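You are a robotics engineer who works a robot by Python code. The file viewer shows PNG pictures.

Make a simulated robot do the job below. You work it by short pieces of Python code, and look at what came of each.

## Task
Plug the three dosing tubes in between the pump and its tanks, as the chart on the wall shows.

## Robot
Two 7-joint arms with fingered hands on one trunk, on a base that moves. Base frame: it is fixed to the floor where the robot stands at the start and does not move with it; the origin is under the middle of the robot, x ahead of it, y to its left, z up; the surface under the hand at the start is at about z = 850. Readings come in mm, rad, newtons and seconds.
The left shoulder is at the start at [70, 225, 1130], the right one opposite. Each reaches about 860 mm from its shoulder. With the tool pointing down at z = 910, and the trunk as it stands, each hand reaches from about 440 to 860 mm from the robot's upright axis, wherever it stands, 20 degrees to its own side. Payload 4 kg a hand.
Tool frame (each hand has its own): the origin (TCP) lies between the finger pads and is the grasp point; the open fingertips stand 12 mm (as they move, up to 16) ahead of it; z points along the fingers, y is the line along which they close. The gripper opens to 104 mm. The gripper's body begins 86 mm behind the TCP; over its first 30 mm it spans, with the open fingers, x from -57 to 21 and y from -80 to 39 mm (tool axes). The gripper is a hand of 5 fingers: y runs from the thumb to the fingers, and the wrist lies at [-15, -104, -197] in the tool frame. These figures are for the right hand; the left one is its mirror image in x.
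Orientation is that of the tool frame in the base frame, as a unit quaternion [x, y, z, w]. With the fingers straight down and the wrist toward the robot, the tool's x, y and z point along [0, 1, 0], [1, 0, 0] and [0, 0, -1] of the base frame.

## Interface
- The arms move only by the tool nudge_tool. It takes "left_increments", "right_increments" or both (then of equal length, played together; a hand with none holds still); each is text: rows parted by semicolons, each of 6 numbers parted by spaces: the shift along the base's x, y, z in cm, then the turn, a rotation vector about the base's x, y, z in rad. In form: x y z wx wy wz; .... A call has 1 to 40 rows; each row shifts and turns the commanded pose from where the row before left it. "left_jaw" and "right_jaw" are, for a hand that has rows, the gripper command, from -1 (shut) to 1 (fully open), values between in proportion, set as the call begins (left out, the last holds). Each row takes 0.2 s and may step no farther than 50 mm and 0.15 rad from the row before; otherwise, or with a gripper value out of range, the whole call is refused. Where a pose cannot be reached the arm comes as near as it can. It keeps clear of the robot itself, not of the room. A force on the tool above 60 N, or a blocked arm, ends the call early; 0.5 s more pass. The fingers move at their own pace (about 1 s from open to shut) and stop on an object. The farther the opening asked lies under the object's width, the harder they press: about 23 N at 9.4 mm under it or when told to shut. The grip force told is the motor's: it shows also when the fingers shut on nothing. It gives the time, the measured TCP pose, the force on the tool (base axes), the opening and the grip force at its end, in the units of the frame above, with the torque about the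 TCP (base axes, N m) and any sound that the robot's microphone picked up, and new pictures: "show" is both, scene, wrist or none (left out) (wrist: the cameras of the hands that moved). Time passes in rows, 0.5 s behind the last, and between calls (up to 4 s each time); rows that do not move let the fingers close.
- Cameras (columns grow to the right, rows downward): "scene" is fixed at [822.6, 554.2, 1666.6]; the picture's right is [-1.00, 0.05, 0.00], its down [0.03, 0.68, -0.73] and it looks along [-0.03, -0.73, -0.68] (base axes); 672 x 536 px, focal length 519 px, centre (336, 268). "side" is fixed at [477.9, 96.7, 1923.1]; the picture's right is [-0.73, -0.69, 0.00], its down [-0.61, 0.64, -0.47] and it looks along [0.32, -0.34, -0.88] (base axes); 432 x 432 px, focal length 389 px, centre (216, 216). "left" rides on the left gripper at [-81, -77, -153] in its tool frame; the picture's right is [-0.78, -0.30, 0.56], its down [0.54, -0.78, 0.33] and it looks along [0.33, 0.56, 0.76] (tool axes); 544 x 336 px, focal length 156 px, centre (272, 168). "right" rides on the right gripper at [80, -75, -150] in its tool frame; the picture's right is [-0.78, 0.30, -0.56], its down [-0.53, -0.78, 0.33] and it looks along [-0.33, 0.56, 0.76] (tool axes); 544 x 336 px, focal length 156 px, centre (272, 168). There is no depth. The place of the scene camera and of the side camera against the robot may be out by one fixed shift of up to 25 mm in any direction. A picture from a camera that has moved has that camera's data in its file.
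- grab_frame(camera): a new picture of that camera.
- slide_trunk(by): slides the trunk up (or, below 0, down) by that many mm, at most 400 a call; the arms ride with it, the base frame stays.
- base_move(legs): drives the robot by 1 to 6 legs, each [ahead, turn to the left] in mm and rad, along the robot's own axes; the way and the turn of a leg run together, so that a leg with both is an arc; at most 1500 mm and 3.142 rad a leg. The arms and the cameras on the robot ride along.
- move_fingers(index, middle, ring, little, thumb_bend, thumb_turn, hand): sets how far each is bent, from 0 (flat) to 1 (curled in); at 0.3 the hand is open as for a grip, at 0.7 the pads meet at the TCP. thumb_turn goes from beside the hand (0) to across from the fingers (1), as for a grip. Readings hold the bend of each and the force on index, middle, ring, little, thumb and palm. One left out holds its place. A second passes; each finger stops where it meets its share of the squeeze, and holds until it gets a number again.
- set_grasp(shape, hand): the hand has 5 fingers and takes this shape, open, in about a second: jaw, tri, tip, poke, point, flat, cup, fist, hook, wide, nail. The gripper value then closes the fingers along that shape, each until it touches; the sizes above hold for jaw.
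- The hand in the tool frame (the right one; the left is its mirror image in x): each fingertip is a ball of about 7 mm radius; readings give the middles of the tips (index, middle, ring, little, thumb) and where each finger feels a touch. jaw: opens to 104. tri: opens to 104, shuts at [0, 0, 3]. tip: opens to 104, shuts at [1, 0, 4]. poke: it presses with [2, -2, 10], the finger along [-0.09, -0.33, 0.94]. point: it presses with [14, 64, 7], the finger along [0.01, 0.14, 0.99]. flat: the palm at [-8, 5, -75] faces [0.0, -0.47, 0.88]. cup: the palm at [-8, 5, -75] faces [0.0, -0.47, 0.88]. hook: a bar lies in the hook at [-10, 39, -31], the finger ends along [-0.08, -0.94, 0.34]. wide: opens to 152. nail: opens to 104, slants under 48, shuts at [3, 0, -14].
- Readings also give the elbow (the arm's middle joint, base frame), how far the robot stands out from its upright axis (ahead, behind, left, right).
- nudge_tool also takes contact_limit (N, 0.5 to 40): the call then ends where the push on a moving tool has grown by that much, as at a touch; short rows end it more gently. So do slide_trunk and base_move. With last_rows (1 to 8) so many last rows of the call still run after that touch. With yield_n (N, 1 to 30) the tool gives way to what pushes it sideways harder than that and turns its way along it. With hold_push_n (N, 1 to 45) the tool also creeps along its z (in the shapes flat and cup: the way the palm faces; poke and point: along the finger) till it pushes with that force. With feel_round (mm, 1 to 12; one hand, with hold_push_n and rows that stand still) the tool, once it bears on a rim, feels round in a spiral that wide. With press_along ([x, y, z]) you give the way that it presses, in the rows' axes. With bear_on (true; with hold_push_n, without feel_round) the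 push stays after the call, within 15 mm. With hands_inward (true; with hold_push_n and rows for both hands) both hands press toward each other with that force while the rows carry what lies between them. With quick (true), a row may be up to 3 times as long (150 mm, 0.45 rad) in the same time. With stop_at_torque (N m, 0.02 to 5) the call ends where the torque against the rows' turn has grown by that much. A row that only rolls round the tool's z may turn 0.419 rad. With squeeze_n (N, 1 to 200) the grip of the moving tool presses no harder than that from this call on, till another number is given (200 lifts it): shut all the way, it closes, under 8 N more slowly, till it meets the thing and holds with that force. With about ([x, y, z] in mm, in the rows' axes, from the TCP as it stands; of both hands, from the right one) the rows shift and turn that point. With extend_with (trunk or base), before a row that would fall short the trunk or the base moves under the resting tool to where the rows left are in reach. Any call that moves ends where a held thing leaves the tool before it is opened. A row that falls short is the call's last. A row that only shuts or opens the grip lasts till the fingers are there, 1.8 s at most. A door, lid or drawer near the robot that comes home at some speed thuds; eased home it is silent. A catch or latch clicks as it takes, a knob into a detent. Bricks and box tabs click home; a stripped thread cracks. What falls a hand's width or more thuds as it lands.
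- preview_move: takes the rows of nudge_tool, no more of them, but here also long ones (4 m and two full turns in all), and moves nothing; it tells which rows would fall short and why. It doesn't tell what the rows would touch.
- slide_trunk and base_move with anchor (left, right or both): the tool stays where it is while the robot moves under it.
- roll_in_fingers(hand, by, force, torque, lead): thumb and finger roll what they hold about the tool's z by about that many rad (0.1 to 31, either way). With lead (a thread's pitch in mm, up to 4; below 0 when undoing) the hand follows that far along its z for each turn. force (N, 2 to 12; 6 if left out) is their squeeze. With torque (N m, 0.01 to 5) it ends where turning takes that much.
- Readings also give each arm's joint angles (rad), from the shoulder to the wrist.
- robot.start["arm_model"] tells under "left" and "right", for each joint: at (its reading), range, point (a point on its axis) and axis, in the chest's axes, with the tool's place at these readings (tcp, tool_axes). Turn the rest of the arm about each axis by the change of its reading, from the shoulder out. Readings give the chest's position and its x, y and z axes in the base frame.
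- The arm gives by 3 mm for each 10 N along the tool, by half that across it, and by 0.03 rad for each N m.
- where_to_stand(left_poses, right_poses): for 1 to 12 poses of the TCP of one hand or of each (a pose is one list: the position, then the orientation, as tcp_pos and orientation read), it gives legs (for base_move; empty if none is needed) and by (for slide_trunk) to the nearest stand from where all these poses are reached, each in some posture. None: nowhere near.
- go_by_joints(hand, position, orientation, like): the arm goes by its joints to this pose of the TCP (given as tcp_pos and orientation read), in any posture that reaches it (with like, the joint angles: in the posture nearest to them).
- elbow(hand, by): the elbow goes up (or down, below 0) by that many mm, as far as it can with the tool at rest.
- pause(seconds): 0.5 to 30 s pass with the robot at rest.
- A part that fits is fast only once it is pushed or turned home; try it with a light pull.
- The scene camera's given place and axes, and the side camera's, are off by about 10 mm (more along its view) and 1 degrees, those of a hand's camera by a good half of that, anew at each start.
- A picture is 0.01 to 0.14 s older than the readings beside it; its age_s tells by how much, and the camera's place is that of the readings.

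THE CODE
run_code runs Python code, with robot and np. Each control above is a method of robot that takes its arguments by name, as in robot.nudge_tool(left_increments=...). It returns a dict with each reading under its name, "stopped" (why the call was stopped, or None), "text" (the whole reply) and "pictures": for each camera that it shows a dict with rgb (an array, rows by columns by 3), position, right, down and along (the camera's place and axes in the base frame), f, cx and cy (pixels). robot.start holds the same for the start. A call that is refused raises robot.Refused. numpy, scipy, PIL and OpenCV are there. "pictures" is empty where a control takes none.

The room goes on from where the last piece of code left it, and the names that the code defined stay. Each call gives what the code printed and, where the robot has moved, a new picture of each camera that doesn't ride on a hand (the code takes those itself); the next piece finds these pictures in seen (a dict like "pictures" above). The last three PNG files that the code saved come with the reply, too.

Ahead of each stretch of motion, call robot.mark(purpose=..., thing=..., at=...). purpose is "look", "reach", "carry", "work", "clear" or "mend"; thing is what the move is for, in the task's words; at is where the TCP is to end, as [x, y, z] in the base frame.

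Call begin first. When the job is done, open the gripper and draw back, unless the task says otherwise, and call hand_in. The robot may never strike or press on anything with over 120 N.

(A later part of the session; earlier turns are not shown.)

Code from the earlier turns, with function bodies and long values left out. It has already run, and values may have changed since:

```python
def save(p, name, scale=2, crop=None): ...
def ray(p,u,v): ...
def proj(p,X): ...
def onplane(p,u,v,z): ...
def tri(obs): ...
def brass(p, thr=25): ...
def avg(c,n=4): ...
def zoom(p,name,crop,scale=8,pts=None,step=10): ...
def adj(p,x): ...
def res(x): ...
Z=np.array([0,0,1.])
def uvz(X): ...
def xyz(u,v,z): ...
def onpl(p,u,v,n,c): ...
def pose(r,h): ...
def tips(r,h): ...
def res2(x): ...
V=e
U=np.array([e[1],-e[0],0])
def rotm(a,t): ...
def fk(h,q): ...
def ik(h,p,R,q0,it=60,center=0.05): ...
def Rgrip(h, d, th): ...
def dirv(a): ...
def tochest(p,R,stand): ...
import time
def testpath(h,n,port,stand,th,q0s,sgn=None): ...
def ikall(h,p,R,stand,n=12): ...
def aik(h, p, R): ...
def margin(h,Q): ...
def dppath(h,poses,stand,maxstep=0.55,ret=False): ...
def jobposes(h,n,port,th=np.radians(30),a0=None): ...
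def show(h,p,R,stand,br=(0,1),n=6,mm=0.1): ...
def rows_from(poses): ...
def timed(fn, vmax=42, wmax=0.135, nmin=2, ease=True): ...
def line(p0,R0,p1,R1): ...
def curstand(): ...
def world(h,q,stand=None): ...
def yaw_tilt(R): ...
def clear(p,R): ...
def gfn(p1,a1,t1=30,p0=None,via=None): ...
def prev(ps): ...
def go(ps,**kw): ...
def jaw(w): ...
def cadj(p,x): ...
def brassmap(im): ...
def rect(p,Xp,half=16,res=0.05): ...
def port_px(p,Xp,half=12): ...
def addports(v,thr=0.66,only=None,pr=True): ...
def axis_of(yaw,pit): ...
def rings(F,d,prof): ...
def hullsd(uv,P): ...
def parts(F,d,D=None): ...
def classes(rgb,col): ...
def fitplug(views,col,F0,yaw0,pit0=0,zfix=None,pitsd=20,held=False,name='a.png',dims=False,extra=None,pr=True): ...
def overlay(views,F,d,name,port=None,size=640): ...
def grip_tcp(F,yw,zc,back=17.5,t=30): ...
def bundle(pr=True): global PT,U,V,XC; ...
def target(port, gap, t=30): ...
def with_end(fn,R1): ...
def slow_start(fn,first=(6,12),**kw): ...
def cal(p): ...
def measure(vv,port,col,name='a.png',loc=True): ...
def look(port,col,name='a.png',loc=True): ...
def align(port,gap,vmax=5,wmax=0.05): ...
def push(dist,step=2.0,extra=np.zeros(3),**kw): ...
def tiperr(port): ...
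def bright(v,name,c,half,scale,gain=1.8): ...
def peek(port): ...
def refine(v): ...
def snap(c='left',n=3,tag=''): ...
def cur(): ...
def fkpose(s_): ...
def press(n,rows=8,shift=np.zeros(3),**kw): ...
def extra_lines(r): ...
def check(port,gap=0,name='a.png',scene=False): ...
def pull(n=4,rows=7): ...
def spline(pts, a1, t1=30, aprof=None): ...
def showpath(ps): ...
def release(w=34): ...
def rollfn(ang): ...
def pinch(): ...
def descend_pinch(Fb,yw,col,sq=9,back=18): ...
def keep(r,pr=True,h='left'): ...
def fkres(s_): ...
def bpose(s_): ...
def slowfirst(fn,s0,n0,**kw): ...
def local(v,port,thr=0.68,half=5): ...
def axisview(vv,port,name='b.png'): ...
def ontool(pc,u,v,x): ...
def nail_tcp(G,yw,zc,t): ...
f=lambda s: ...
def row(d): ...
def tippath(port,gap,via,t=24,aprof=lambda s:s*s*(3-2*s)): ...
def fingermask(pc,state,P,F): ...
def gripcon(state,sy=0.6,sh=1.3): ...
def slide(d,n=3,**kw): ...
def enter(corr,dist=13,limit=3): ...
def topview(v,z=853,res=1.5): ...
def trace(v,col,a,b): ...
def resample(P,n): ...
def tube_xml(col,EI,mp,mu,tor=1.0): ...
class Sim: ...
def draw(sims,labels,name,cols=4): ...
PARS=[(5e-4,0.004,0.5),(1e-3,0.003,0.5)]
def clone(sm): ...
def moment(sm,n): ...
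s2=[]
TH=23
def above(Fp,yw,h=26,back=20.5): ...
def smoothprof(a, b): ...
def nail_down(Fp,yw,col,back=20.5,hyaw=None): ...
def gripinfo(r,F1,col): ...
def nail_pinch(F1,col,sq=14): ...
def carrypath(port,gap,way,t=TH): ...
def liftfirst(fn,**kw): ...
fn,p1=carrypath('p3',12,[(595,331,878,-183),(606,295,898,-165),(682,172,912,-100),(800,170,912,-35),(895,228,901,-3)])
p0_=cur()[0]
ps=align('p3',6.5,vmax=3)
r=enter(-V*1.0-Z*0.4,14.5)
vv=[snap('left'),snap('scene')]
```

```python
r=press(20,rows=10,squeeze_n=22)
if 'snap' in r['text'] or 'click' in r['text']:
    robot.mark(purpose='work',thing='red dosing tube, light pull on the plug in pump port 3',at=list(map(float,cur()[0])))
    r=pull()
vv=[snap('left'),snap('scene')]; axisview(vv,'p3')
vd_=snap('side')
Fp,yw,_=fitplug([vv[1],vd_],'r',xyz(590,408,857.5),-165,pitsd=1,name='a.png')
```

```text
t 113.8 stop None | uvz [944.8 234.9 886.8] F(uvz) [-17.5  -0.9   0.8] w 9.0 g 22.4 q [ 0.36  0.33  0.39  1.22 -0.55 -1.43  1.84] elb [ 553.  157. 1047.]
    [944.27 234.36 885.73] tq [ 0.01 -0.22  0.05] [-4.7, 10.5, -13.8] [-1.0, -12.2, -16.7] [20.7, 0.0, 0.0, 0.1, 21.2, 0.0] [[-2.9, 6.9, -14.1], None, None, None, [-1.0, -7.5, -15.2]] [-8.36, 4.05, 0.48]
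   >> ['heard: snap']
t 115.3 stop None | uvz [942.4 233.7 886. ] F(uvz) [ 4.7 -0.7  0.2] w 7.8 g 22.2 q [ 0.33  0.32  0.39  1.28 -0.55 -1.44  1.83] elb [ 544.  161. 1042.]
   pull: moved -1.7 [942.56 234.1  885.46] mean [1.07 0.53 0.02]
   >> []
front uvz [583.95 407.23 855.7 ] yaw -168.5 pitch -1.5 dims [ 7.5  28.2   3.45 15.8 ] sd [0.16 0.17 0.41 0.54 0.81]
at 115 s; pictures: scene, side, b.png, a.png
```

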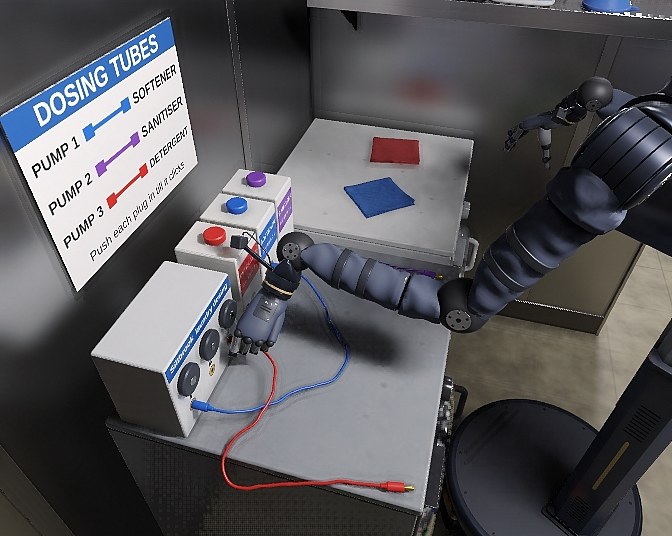

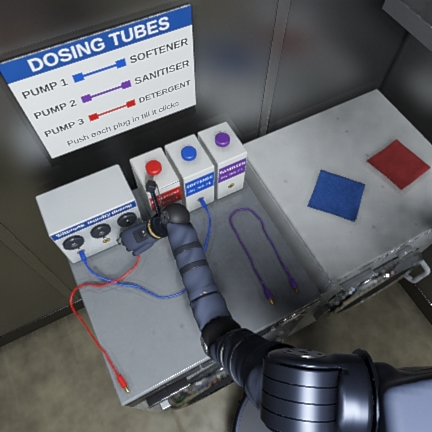

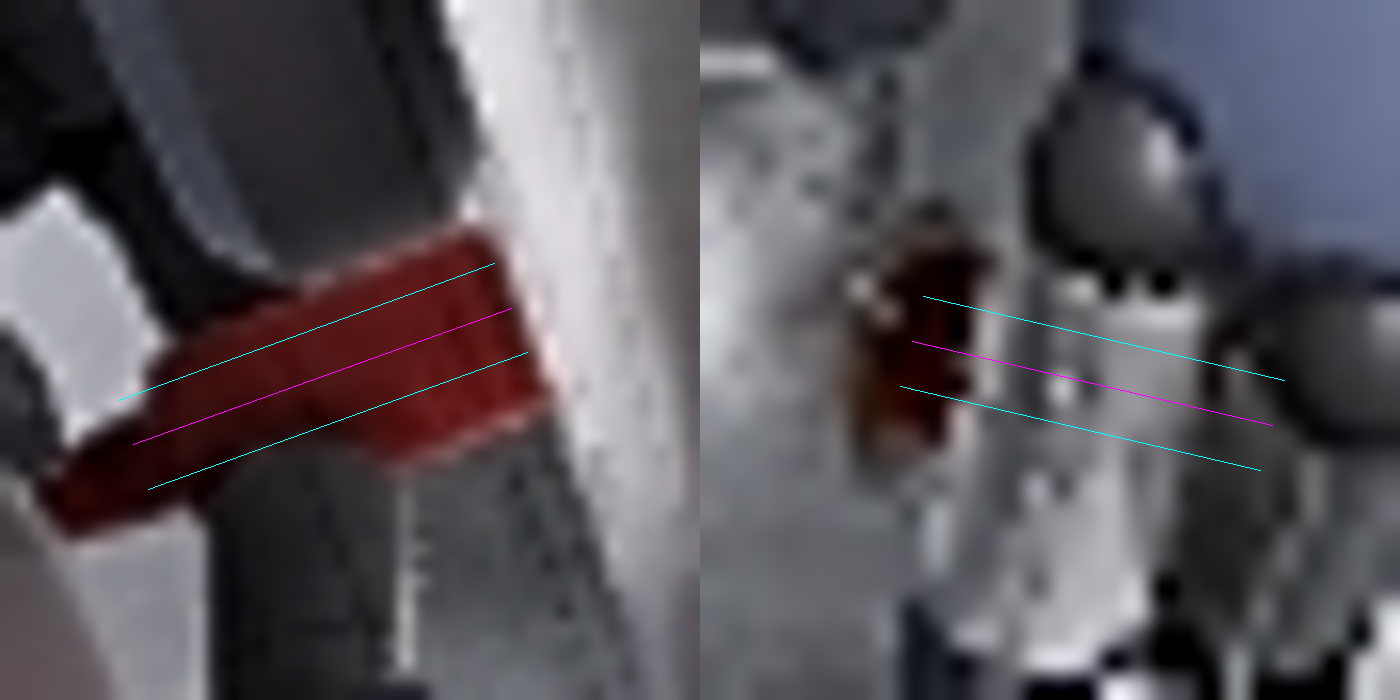

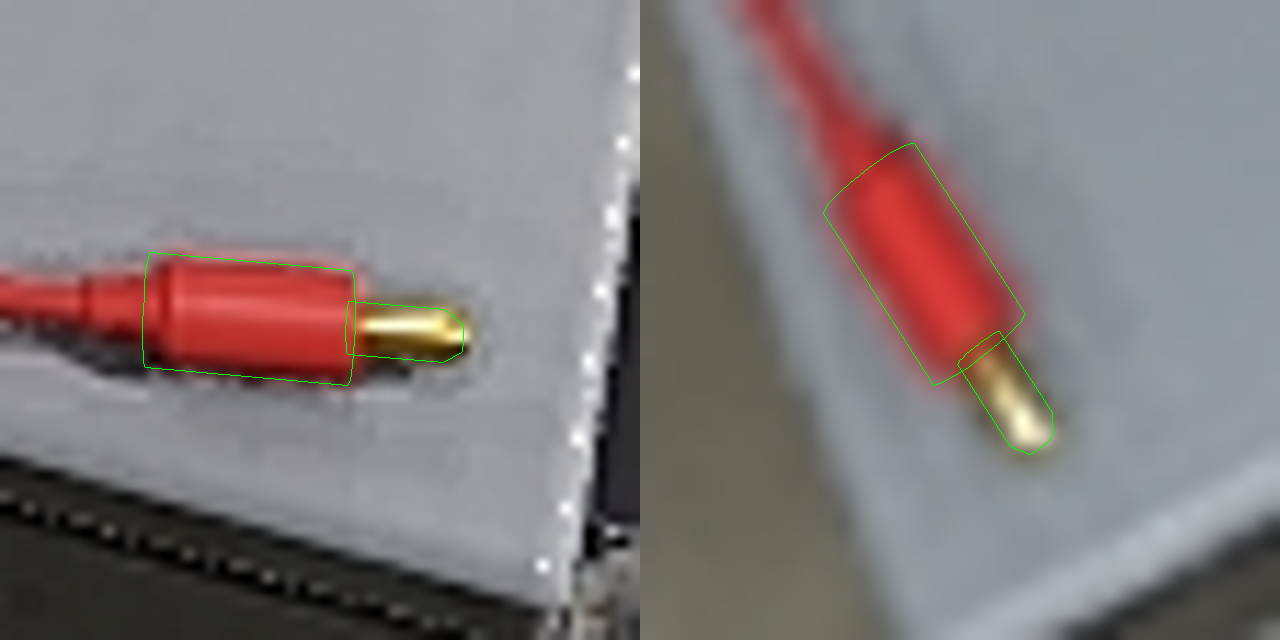

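```python
Fp,yw,_=fitplug([vv[1],vd_],'r',Fp,-167,zfix=857.3,pitsd=0.3,name=None)
pA=above(Fp+dirv(yw)*0.8,yw); p,R=cur()
def travel(via,pA,yw,a=0.10):
    p,R=cur(); fn=spline([p-U*17+Z*28]+via+[pA],yw,TH,aprof=smoothprof(a,0.97)); return timed(fn,vmax=42,wmax=0.14)
via=[xyz(805,275,950),xyz(655,385,920)]
ps=travel(via,pA,yw); showpath(ps)
if prev(ps):
    robot.mark(purpose='clear',thing='red dosing tube, plug in pump port 3',at=list(map(float,p-U*17+Z*28)))
    r=release(27)
    robot.mark(purpose='reach',thing='red dosing tube, second plug',at=list(map(float,pA-Z*26)))
    r=go(travel(via,pA,yw)); print(uvz(cur()[0]),uvz(pA),yaw_tilt(cur()[1]))
    vl=snap('left',tag='above r1'); save(vl,'b.png',2)
    Fp,yw,_=fitplug([vl],'r',Fp,yw,zfix=857.3,pitsd=0.3,held=True,name='a.png')
```

```text
front uvz [583.87 407.73 857.08] yaw -169.2 pitch -0.1 dims [ 7.5  28.2   3.45 15.8 ] sd [0.16 0.13 0.18 0.49 0.29]
[943. 234. 885.] [ 1. 23.] | [937. 233. 898.] [ 1. 23.] | [921. 235. 917.] [-3. 23.] | [907. 237. 925.] [-11.  23.] | [894. 240. 931.] [-18.  23.] | [880. 244. 936.] [-26.  23.] | [865. 249. 940.] [-34.  23.] | [849. 255. 944.] [-41.  23.] | [832. 262. 947.] [-49.  23.] | [815. 270. 949.] [-57.  23.] | [798. 279. 950.] [-64.  23.] | [781. 289. 951.] [-72.  23.] | [764. 300. 950.] [-79.  23.] | [748. 312. 949.] [-87.  23.] | [732. 324. 947.] [-95.  23.] | [717. 336. 944.] [-102.   23.] | [703. 348. 940.] [-110.   23.] | [689. 359. 936.] [-118.   23.] | [676. 370. 930.] [-125.   23.] | [664. 379. 925.] [-133.   23.] | [653. 387. 919.] [-141.   23.] | [642. 393. 912.] [-148.   23.] | [633. 398. 904.] [-156.   23.] | [623. 403. 895.] [-164.   23.] | [609. 408. 880.] [-169.   23.] | [599. 411. 870.] [-169.   23.] | 
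t 117.7 stop None | uvz [942.3 233.2 886.4] F(uvz) [-0.3 -1.2  0.1] w 27.4 g 0.0 q [ 0.33  0.32  0.39  1.27 -0.55 -1.44  1.83] elb [ 544.  160. 1041.]
t 123.1 stop None | uvz [594.2 413.7 869.5] F(uvz) [ 0.5 -0.5  0.5] w 27.4 g 0.0 q [-0.79  0.83  0.73  1.09  1.77 -1.67 -1.69] elb [ 402.  417. 1169.]
[594.3  413.03 868.94] [599.47 411.   869.78] (np.float64(-168.80964517685584), np.float64(22.92173823520191))
front uvz [583.17 407.55 857.34] yaw -170.3 pitch 0.0 dims [ 7.5  28.2   3.45 15.8 ] sd [0.14 0.14 0.2  0.51 0.3 ]
at 123 s; pictures: scene, side, b.png, a.png
```

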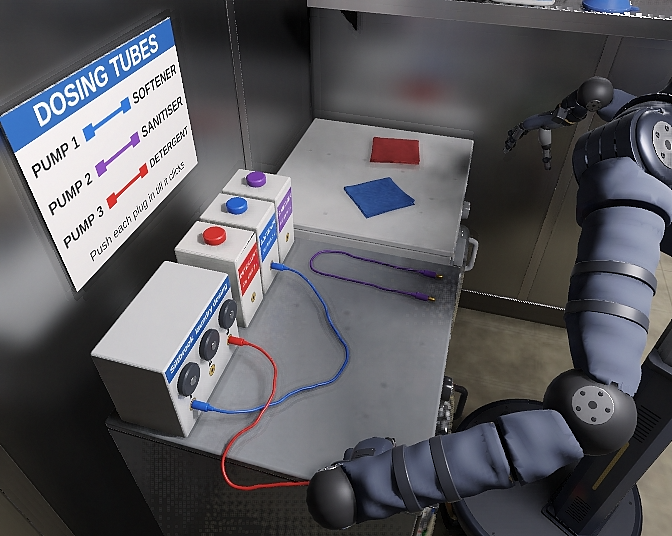

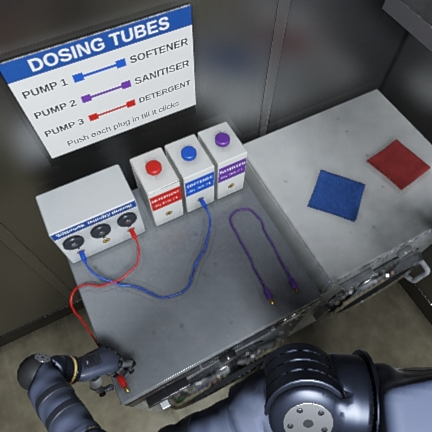

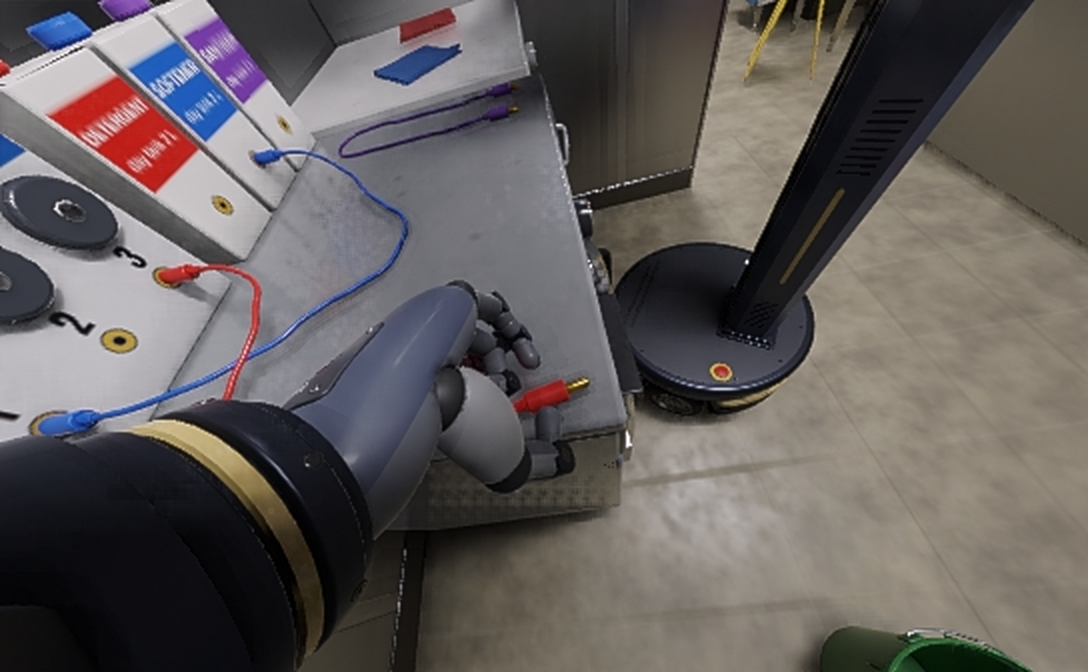

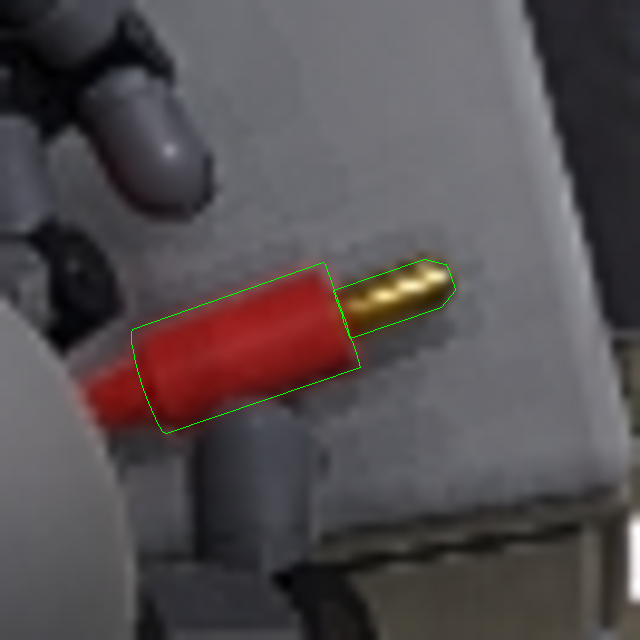

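```python
F1,ok=nail_down(Fp+dirv(yw)*0.4,yw,'r',back=20.0); print(ok)
if ok: r=nail_pinch(F1,'r')
```

```text
t 125.2 stop stopped in row 7 (left hand): the force on the tool changed by as much as was asked; the commanded pose now lies on the row's line, as far along as the tool got | uvz [600.6 410.5 843.9] F(uvz) [0.9 0.3 1.2] w 27.4 g 0.0 q [-0.68  0.84  0.64  0.99  1.74 -1.66 -1.75] elb [ 423.  408. 1158.]
   tips [[607.6, 390.8, 857.7], [601.0, 432.3, 858.5]] [0.0, 0.0, 0.0, 0.0, 1.5, 0.0] [None, None, None, None, [2.6, -23.0, -7.2]]
front uvz [582.33 408.09 857.12] yaw -168.7 pitch -0.1 dims [ 7.5  28.2   3.45 15.8 ] sd [0.11 0.13 0.2  0.41 0.3 ]
   grip behind front 22.2, side -0.9, tips z 858.1
True
t 127.4 stop None | uvz [600.3 410.3 843.5] F(uvz) [-0.8  0.1  0.4] w 9.9 g 6.4 q [-0.68  0.84  0.63  0.99  1.74 -1.66 -1.75] elb [ 423.  408. 1158.]
    [[-3.9, 10.6, -14.0], [-2.9, -13.8, -15.2]] [5.4, 0.0, 0.0, 0.0, 5.4, 0.0] [[-4.4, 5.8, -13.3], None, None, None, [-3.4, -8.4, -14.3]]
   >> []
   contact [601.79 412.22 857.8 ]
front uvz [581.86 408.5  857.4 ] yaw -172.5 pitch -0.1 dims [ 7.5  28.2   3.45 15.8 ] sd [0.12 0.14 0.2  0.48 0.3 ]
{'F': array([-22.71,  -1.  ,  -6.23]), 'd': array([-0.92, -0.04,  0.39])}
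at 127 s; pictures: scene, side, a.png, b.png
```

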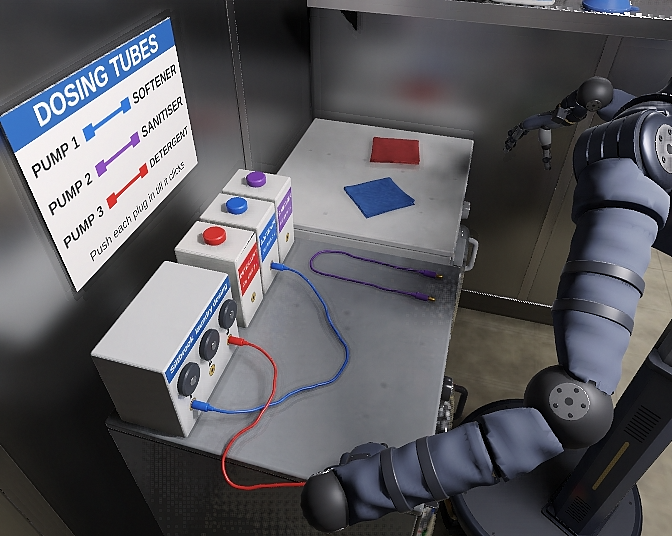

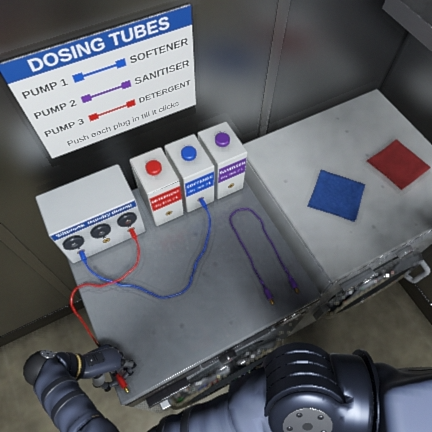

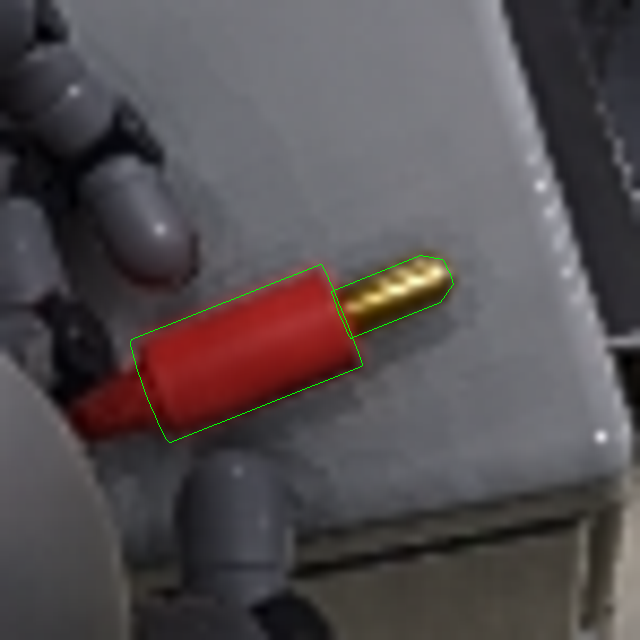

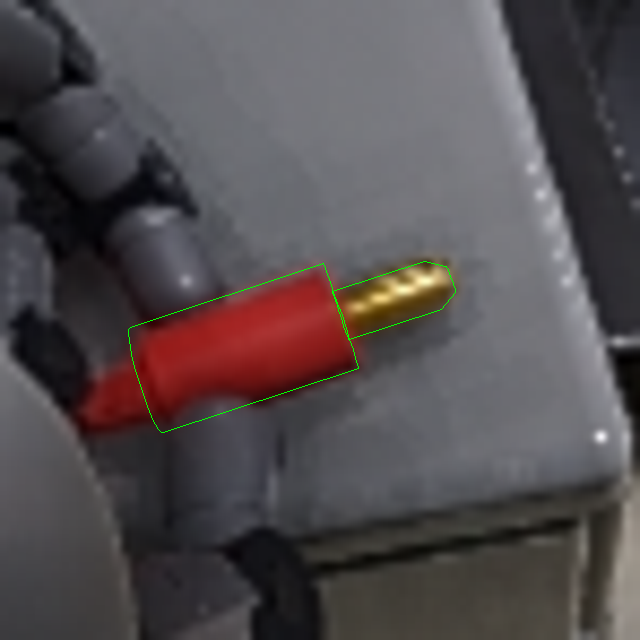

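```python
fn,p1=carrypath('tD',12,[(583,405,879,-171),(598,365,900,-153),(672,238,917,-100),(790,138,916,-45),(895,113,902,-5)])
ps=liftfirst(fn,vmax=32,wmax=0.125); showpath(ps)
robot.mark(purpose='carry',thing='red dosing tube, plug to the detergent tank',at=list(map(float,p1)))
r=go(ps); print(uvz(cur()[0]),uvz(p1),r['left_fingertips'][0],r['left_fingertips'][4],r['left_finger forces'],r.get('left_touch')); extra_lines(r)
if r['stopped'] is None: F,d,vv=look('tD','r'); axisview(vv,'tD')
```

```text
[600. 411. 844.] [-170.   23.] | [600. 411. 847.] [-170.   23.] | [600. 410. 853.] [-170.   23.] | [601. 409. 860.] [-170.   23.] | [602. 405. 869.] [-167.   23.] | [606. 395. 877.] [-162.   23.] | [611. 382. 883.] [-155.   23.] | [617. 368. 887.] [-148.   23.] | [623. 353. 890.] [-141.   23.] | [630. 338. 893.] [-134.   23.] | [638. 323. 895.] [-127.   23.] | [646. 307. 898.] [-120.   23.] | [654. 292. 899.] [-113.   23.] | [663. 276. 901.] [-106.   23.] | [673. 260. 902.] [-100.   23.] | [683. 244. 903.] [-93.  23.] | [695. 229. 904.] [-86.  23.] | [707. 214. 904.] [-79.  23.] | [719. 200. 905.] [-72.  23.] | [732. 186. 905.] [-65.  23.] | [746. 174. 904.] [-58.  23.] | [760. 163. 903.] [-51.  23.] | [775. 153. 902.] [-44.  23.] | [789. 144. 900.] [-37.  23.] | [805. 137. 898.] [-30.  23.] | [820. 130. 895.] [-23.  23.] | [837. 124. 893.] [-16.  23.] | [856. 119. 890.] [-9. 23.] | [879. 115. 887.] [-2. 23.] | [902. 114. 886.] [ 1. 23.] | [913. 114. 885.] [ 2. 23.] | 
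t 133.9 stop None | uvz [914.2 113.7 884.7] F(uvz) [-0.3 -0.3 -0.8] w 10.1 g 6.2 q [ 0.37  0.2   0.16  1.32 -0.61 -1.63  2.03] elb [ 535.  115. 1038.]
[913.12 112.96 884.4 ] [913.   114.12 885.24] [-2.3, 11.5, -13.4] [-3.4, -14.0, -16.3] [5.9, 0.0, 0.1, 0.0, 5.8, 0.0] [[-2.5, 6.7, -14.9], None, None, None, [-3.1, -8.3, -15.2]]
   >> []
port match [(0.69, [-0.3, 0.5, 0.2]), (0.75, [-0.2, 0.2, -0.3])]
front uvz [931.05 113.12 898.91] yaw 2.4 pitch 0.5 dims [ 7.5  28.2   3.45 15.8 ] sd [0.11 0.12 0.23 0.43 0.82]
tip - port (uvz) [-12.44  -0.05  -0.8 ] in tool [-22.16  -0.57  -6.41] [-0.93  0.    0.38] was [-22.71  -1.    -6.23] [-0.92 -0.04  0.39]
at 134 s; pictures: scene, side, a.png, b.png
```

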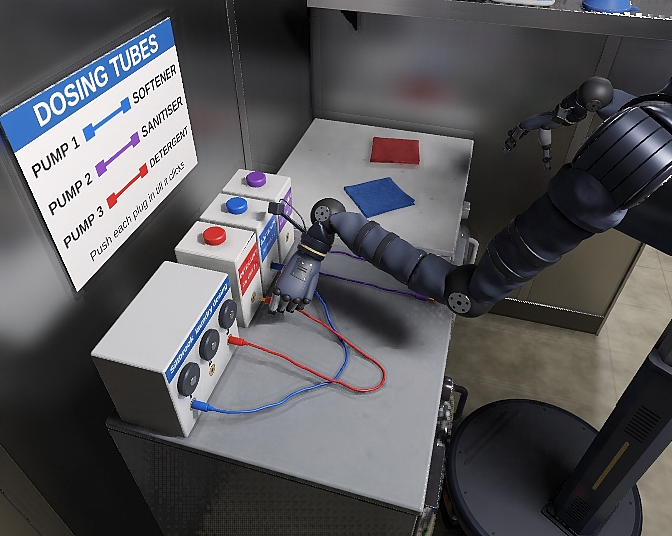

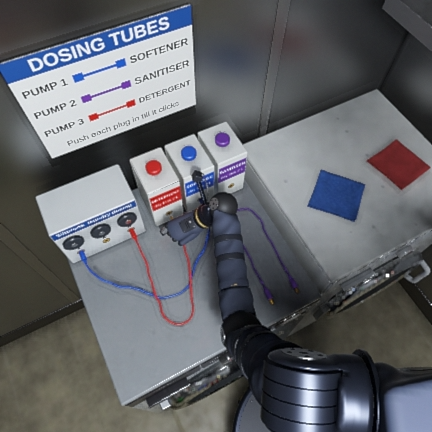

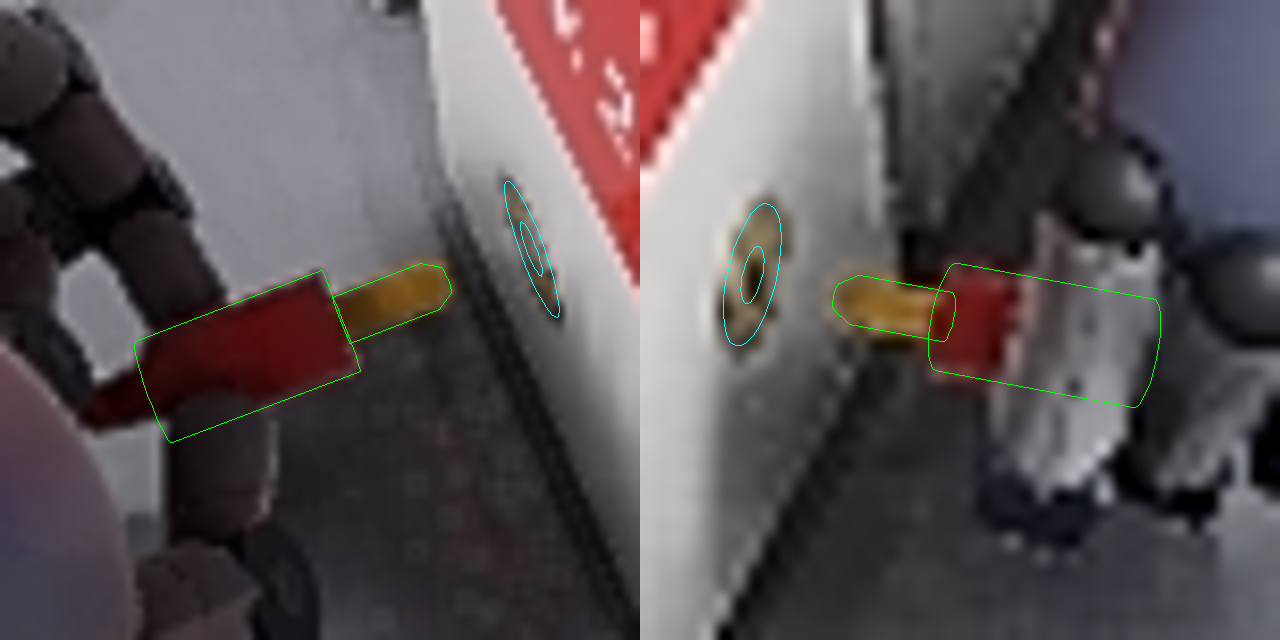

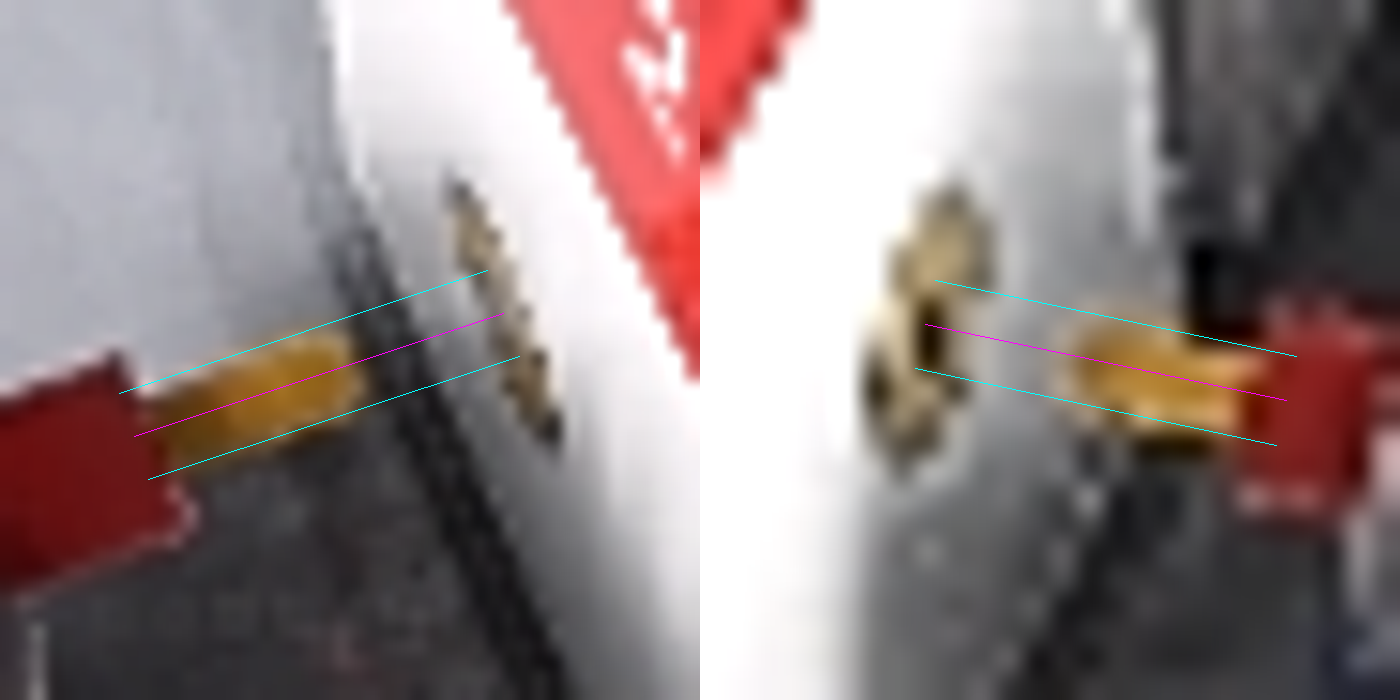

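```python
robot.mark(purpose='work',thing='red dosing tube, push plug into the detergent tank',at=list(map(float,cur()[0]+U*28)))
r=enter(V*0.3+Z*0.8,20.5)
vv=[snap('left'),snap('scene')]; axisview(vv,'tD')
```

```text
t 137.0 stop stopped in row 12 (left hand): the force on the tool changed by as much as was asked; the commanded pose now lies on the row's line, as far along as the tool got | uvz [931.8 114.2 885.9] F(uvz) [-1.7  0.9  0. ] w 9.4 g 10.1 q [ 0.42  0.22  0.16  1.24 -0.61 -1.59  2.04] elb [ 550.  108. 1043.]
   moved [18.37  1.16  1.13] [931.49 114.12 885.53] [-2.3, 11.5, -13.4] [-1.6, -12.7, -16.9] [10.3, 0.1, 0.0, 0.0, 10.0, 0.0] [[-3.2, 5.7, -13.8], None, None, None, [-2.2, -7.8, -14.9]]
   >> ["stopped in row 12 (left hand): the force on the tool changed by as much as was asked; the commanded pose now lies on the row's line, as far along as the tool got"]
at 137 s; pictures: scene, side, b.png
```

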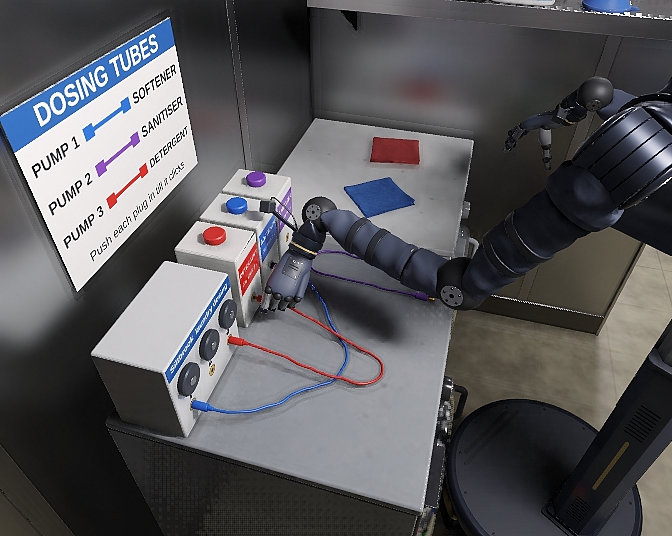

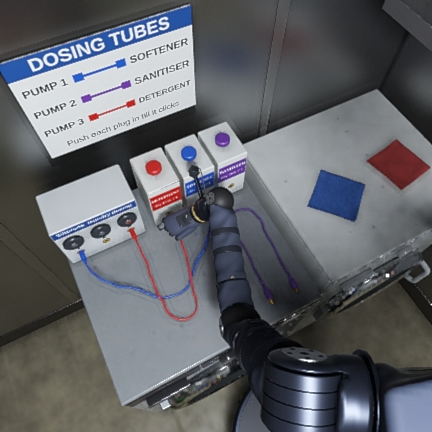

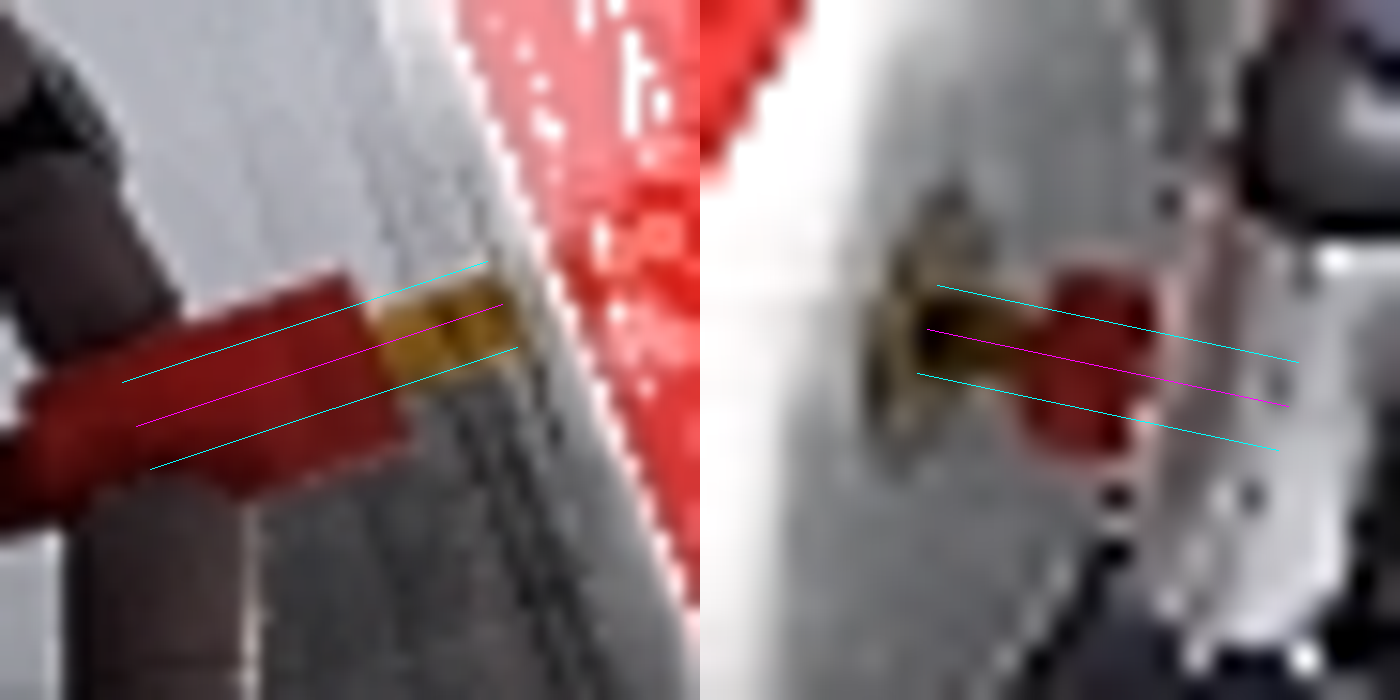

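```python
r=press(20,rows=10,squeeze_n=22)
if 'snap' in r['text'] or 'click' in r['text']:
    robot.mark(purpose='work',thing='red dosing tube, light pull on the plug in the detergent tank',at=list(map(float,cur()[0])))
    r=pull()
vv=[snap('left'),snap('scene')]; axisview(vv,'tD')
WZ1=[(608,-31,880,-180),(622,-62,900,-160),(695,-135,915,-103),(800,-130,913,-42),(895,-98,901,-4),(945,-95,900,0)]
WZ2a=[(616,-124,885,-143),(630,-90,915,-125),(690,90,930,-70),(790,265,930,-22),(895,307,903,-2),(945,309,900,0)]
WZ2f=[(601,-110,880,-180),(615,-115,905,-160),(680,-60,925,-105),(750,120,935,-55),(830,280,925,-14),(895,307,903,-2),(945,309,900,0)]
s3=[];l3=[]; t0=time.time()
for j,pr_ in enumerate(PARS):
    sm=clone(s2[2*j]); sm.carry('z1',WZ1,4,track='z2'); s3.append(sm); l3.append(f'z1->tZ {pr_} free {sm.plug("z2").round()}'); print(l3[-1],moment(sm,'z1'))
    sm=clone(sm); sm.carry('z2',WZ2a,4); s3.append(sm); l3.append('then z2->p2'); print(moment(sm,'z2'),moment(sm,'z1'),sm.shape('z')[:,2].max())
draw(s3,l3,'a.png')
```

```text
t 139.3 stop None | uvz [944.4 114.  885.9] F(uvz) [-17.7   1.2   0.3] w 8.8 g 22.0 q [ 0.48  0.23  0.16  1.14 -0.61 -1.56  2.05] elb [ 569.  104. 1056.]
    [944.33 114.23 885.75] tq [-0.01 -0.22  0.04] [-2.8, 9.6, -14.4] [-1.0, -12.5, -15.7] [21.5, 0.0, 0.0, 0.0, 20.3, 0.0] [[-3.9, 6.7, -15.2], None, None, None, [-0.8, -7.9, -15.6]] [-9.17, 4.34, 0.11]
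   >> ['heard: snap']
t 140.9 stop None | uvz [940.3 114.6 885.4] F(uvz) [ 3.9  0.7 -1.8] w 8.0 g 22.3 q [ 0.45  0.22  0.17  1.19 -0.61 -1.58  2.04] elb [ 557.  106. 1052.]
   pull: moved -3.5 [940.83 114.83 885.84] mean [ 0.96  1.07 -0.48]
   >> []
z1->tZ (0.0005, 0.004, 0.5) free [ 620. -123.  857. -145.] [-0.4 -2.6 -3. ]
[ 9.   4.5 -8.8] [-1.6  0.4 -9.9] 900.4006242389553
z1->tZ (0.001, 0.003, 0.5) free [ 638. -121.  857. -146.] [-0.7 -3.8 -6.3]
[ 11.8   6.4 -21.5] [ -9.2   5.1 -20.4] 900.574335536102
at 141 s; pictures: scene, side, b.png, a.png
```

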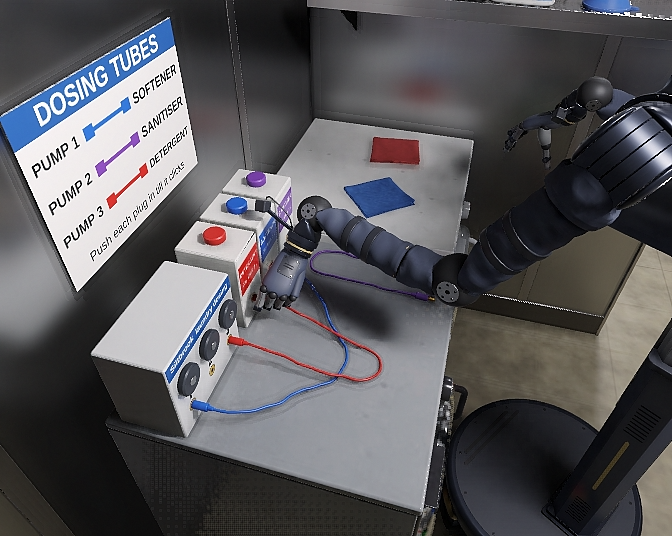

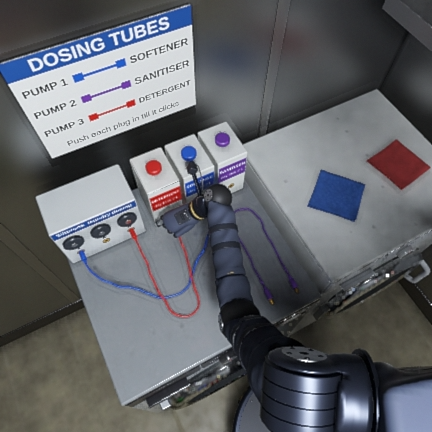

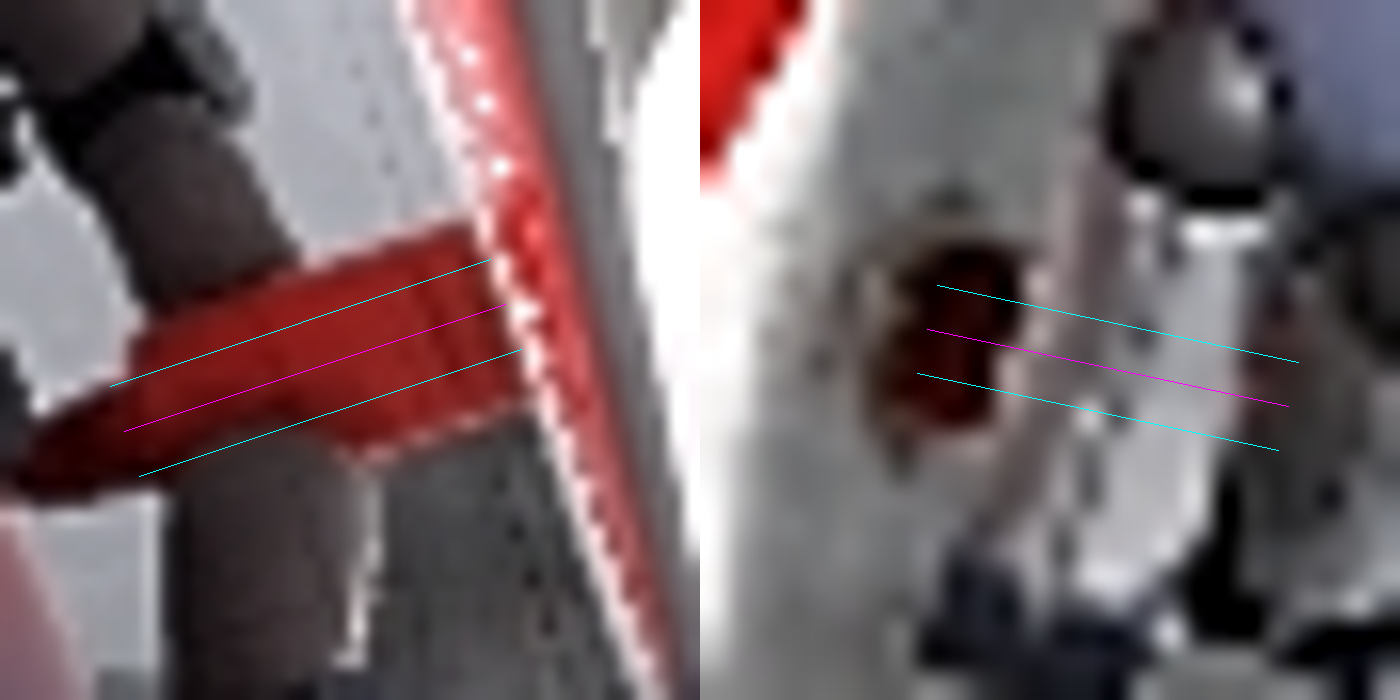

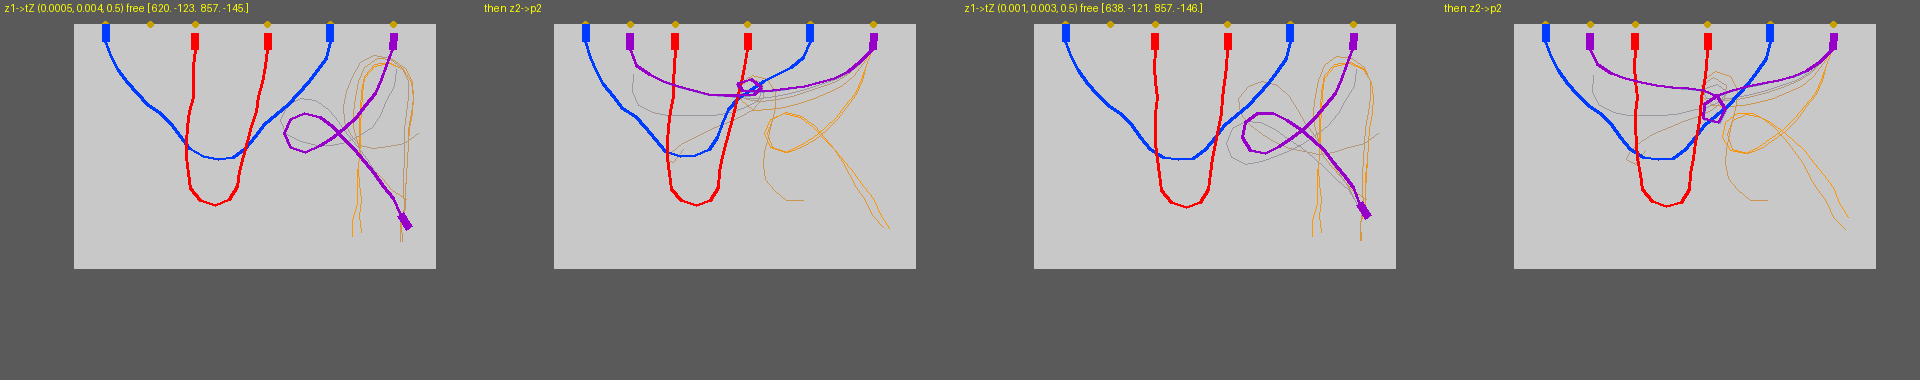

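```python
WZ2b=[(622,-125,885,-143),(660,-140,925,-115),(770,-110,965,-50),(830,60,970,-5),(850,250,945,5),(895,307,905,0),(945,309,900,0)]
WZ2g=[(601,-110,880,-180),(625,-135,915,-155),(720,-150,960,-85),(790,-30,975,-30),(820,170,965,0),(850,290,930,0),(895,308,903,0),(945,309,900,0)]
s3=[];l3=[]; t0=time.time()
for j,pr_ in enumerate(PARS):
    a=clone(s2[2*j]); a.carry('z1',WZ1,4); sm=clone(a); sm.carry('z2',WZ2b,5); s3.append(sm); l3.append(f'z1->tZ then z2->p2 front {pr_}'); print(l3[-1],moment(sm,'z2'),moment(sm,'z1'))
    for nm,W in (('f',WZ2f),('g',WZ2g)):
        sm=clone(s2[2*j]); sm.carry('z2',W,5,track='z1'); tr=np.array(sm.tr); s3.append(sm); l3.append(f'z2->p2 {nm} {pr_} free {sm.plug("z1").round()}'); print(l3[-1],moment(sm,'z2'),tr[:,0].min().round(),round(time.time()-t0))
draw(s3,l3,'a.png',cols=3)
```

```text
z1->tZ then z2->p2 front (0.0005, 0.004, 0.5) [  6.    3.7 -10.4] [ -4.7   1.7 -10.7]
z2->p2 f (0.0005, 0.004, 0.5) free [ 608.   -0.  856. -145.] [ 2.3  1.  -2.6] 605.0 37
z2->p2 g (0.0005, 0.004, 0.5) free [ 646.  -19.  857. -118.] [ 8.4  3.4 -5. ] 605.0 52
z1->tZ then z2->p2 front (0.001, 0.003, 0.5) [ 11.6   6.3 -21.6] [ -9.2   5.4 -20.8]
z2->p2 f (0.001, 0.003, 0.5) free [ 668.   23.  857. -110.] [ 18.2   1.2 -13.2] 605.0 91
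z2->p2 g (0.001, 0.003, 0.5) free [779. -53. 857. -67.] [ 0.6  3.7 -5.1] 605.0 105
at 141 s; pictures: a.png
```

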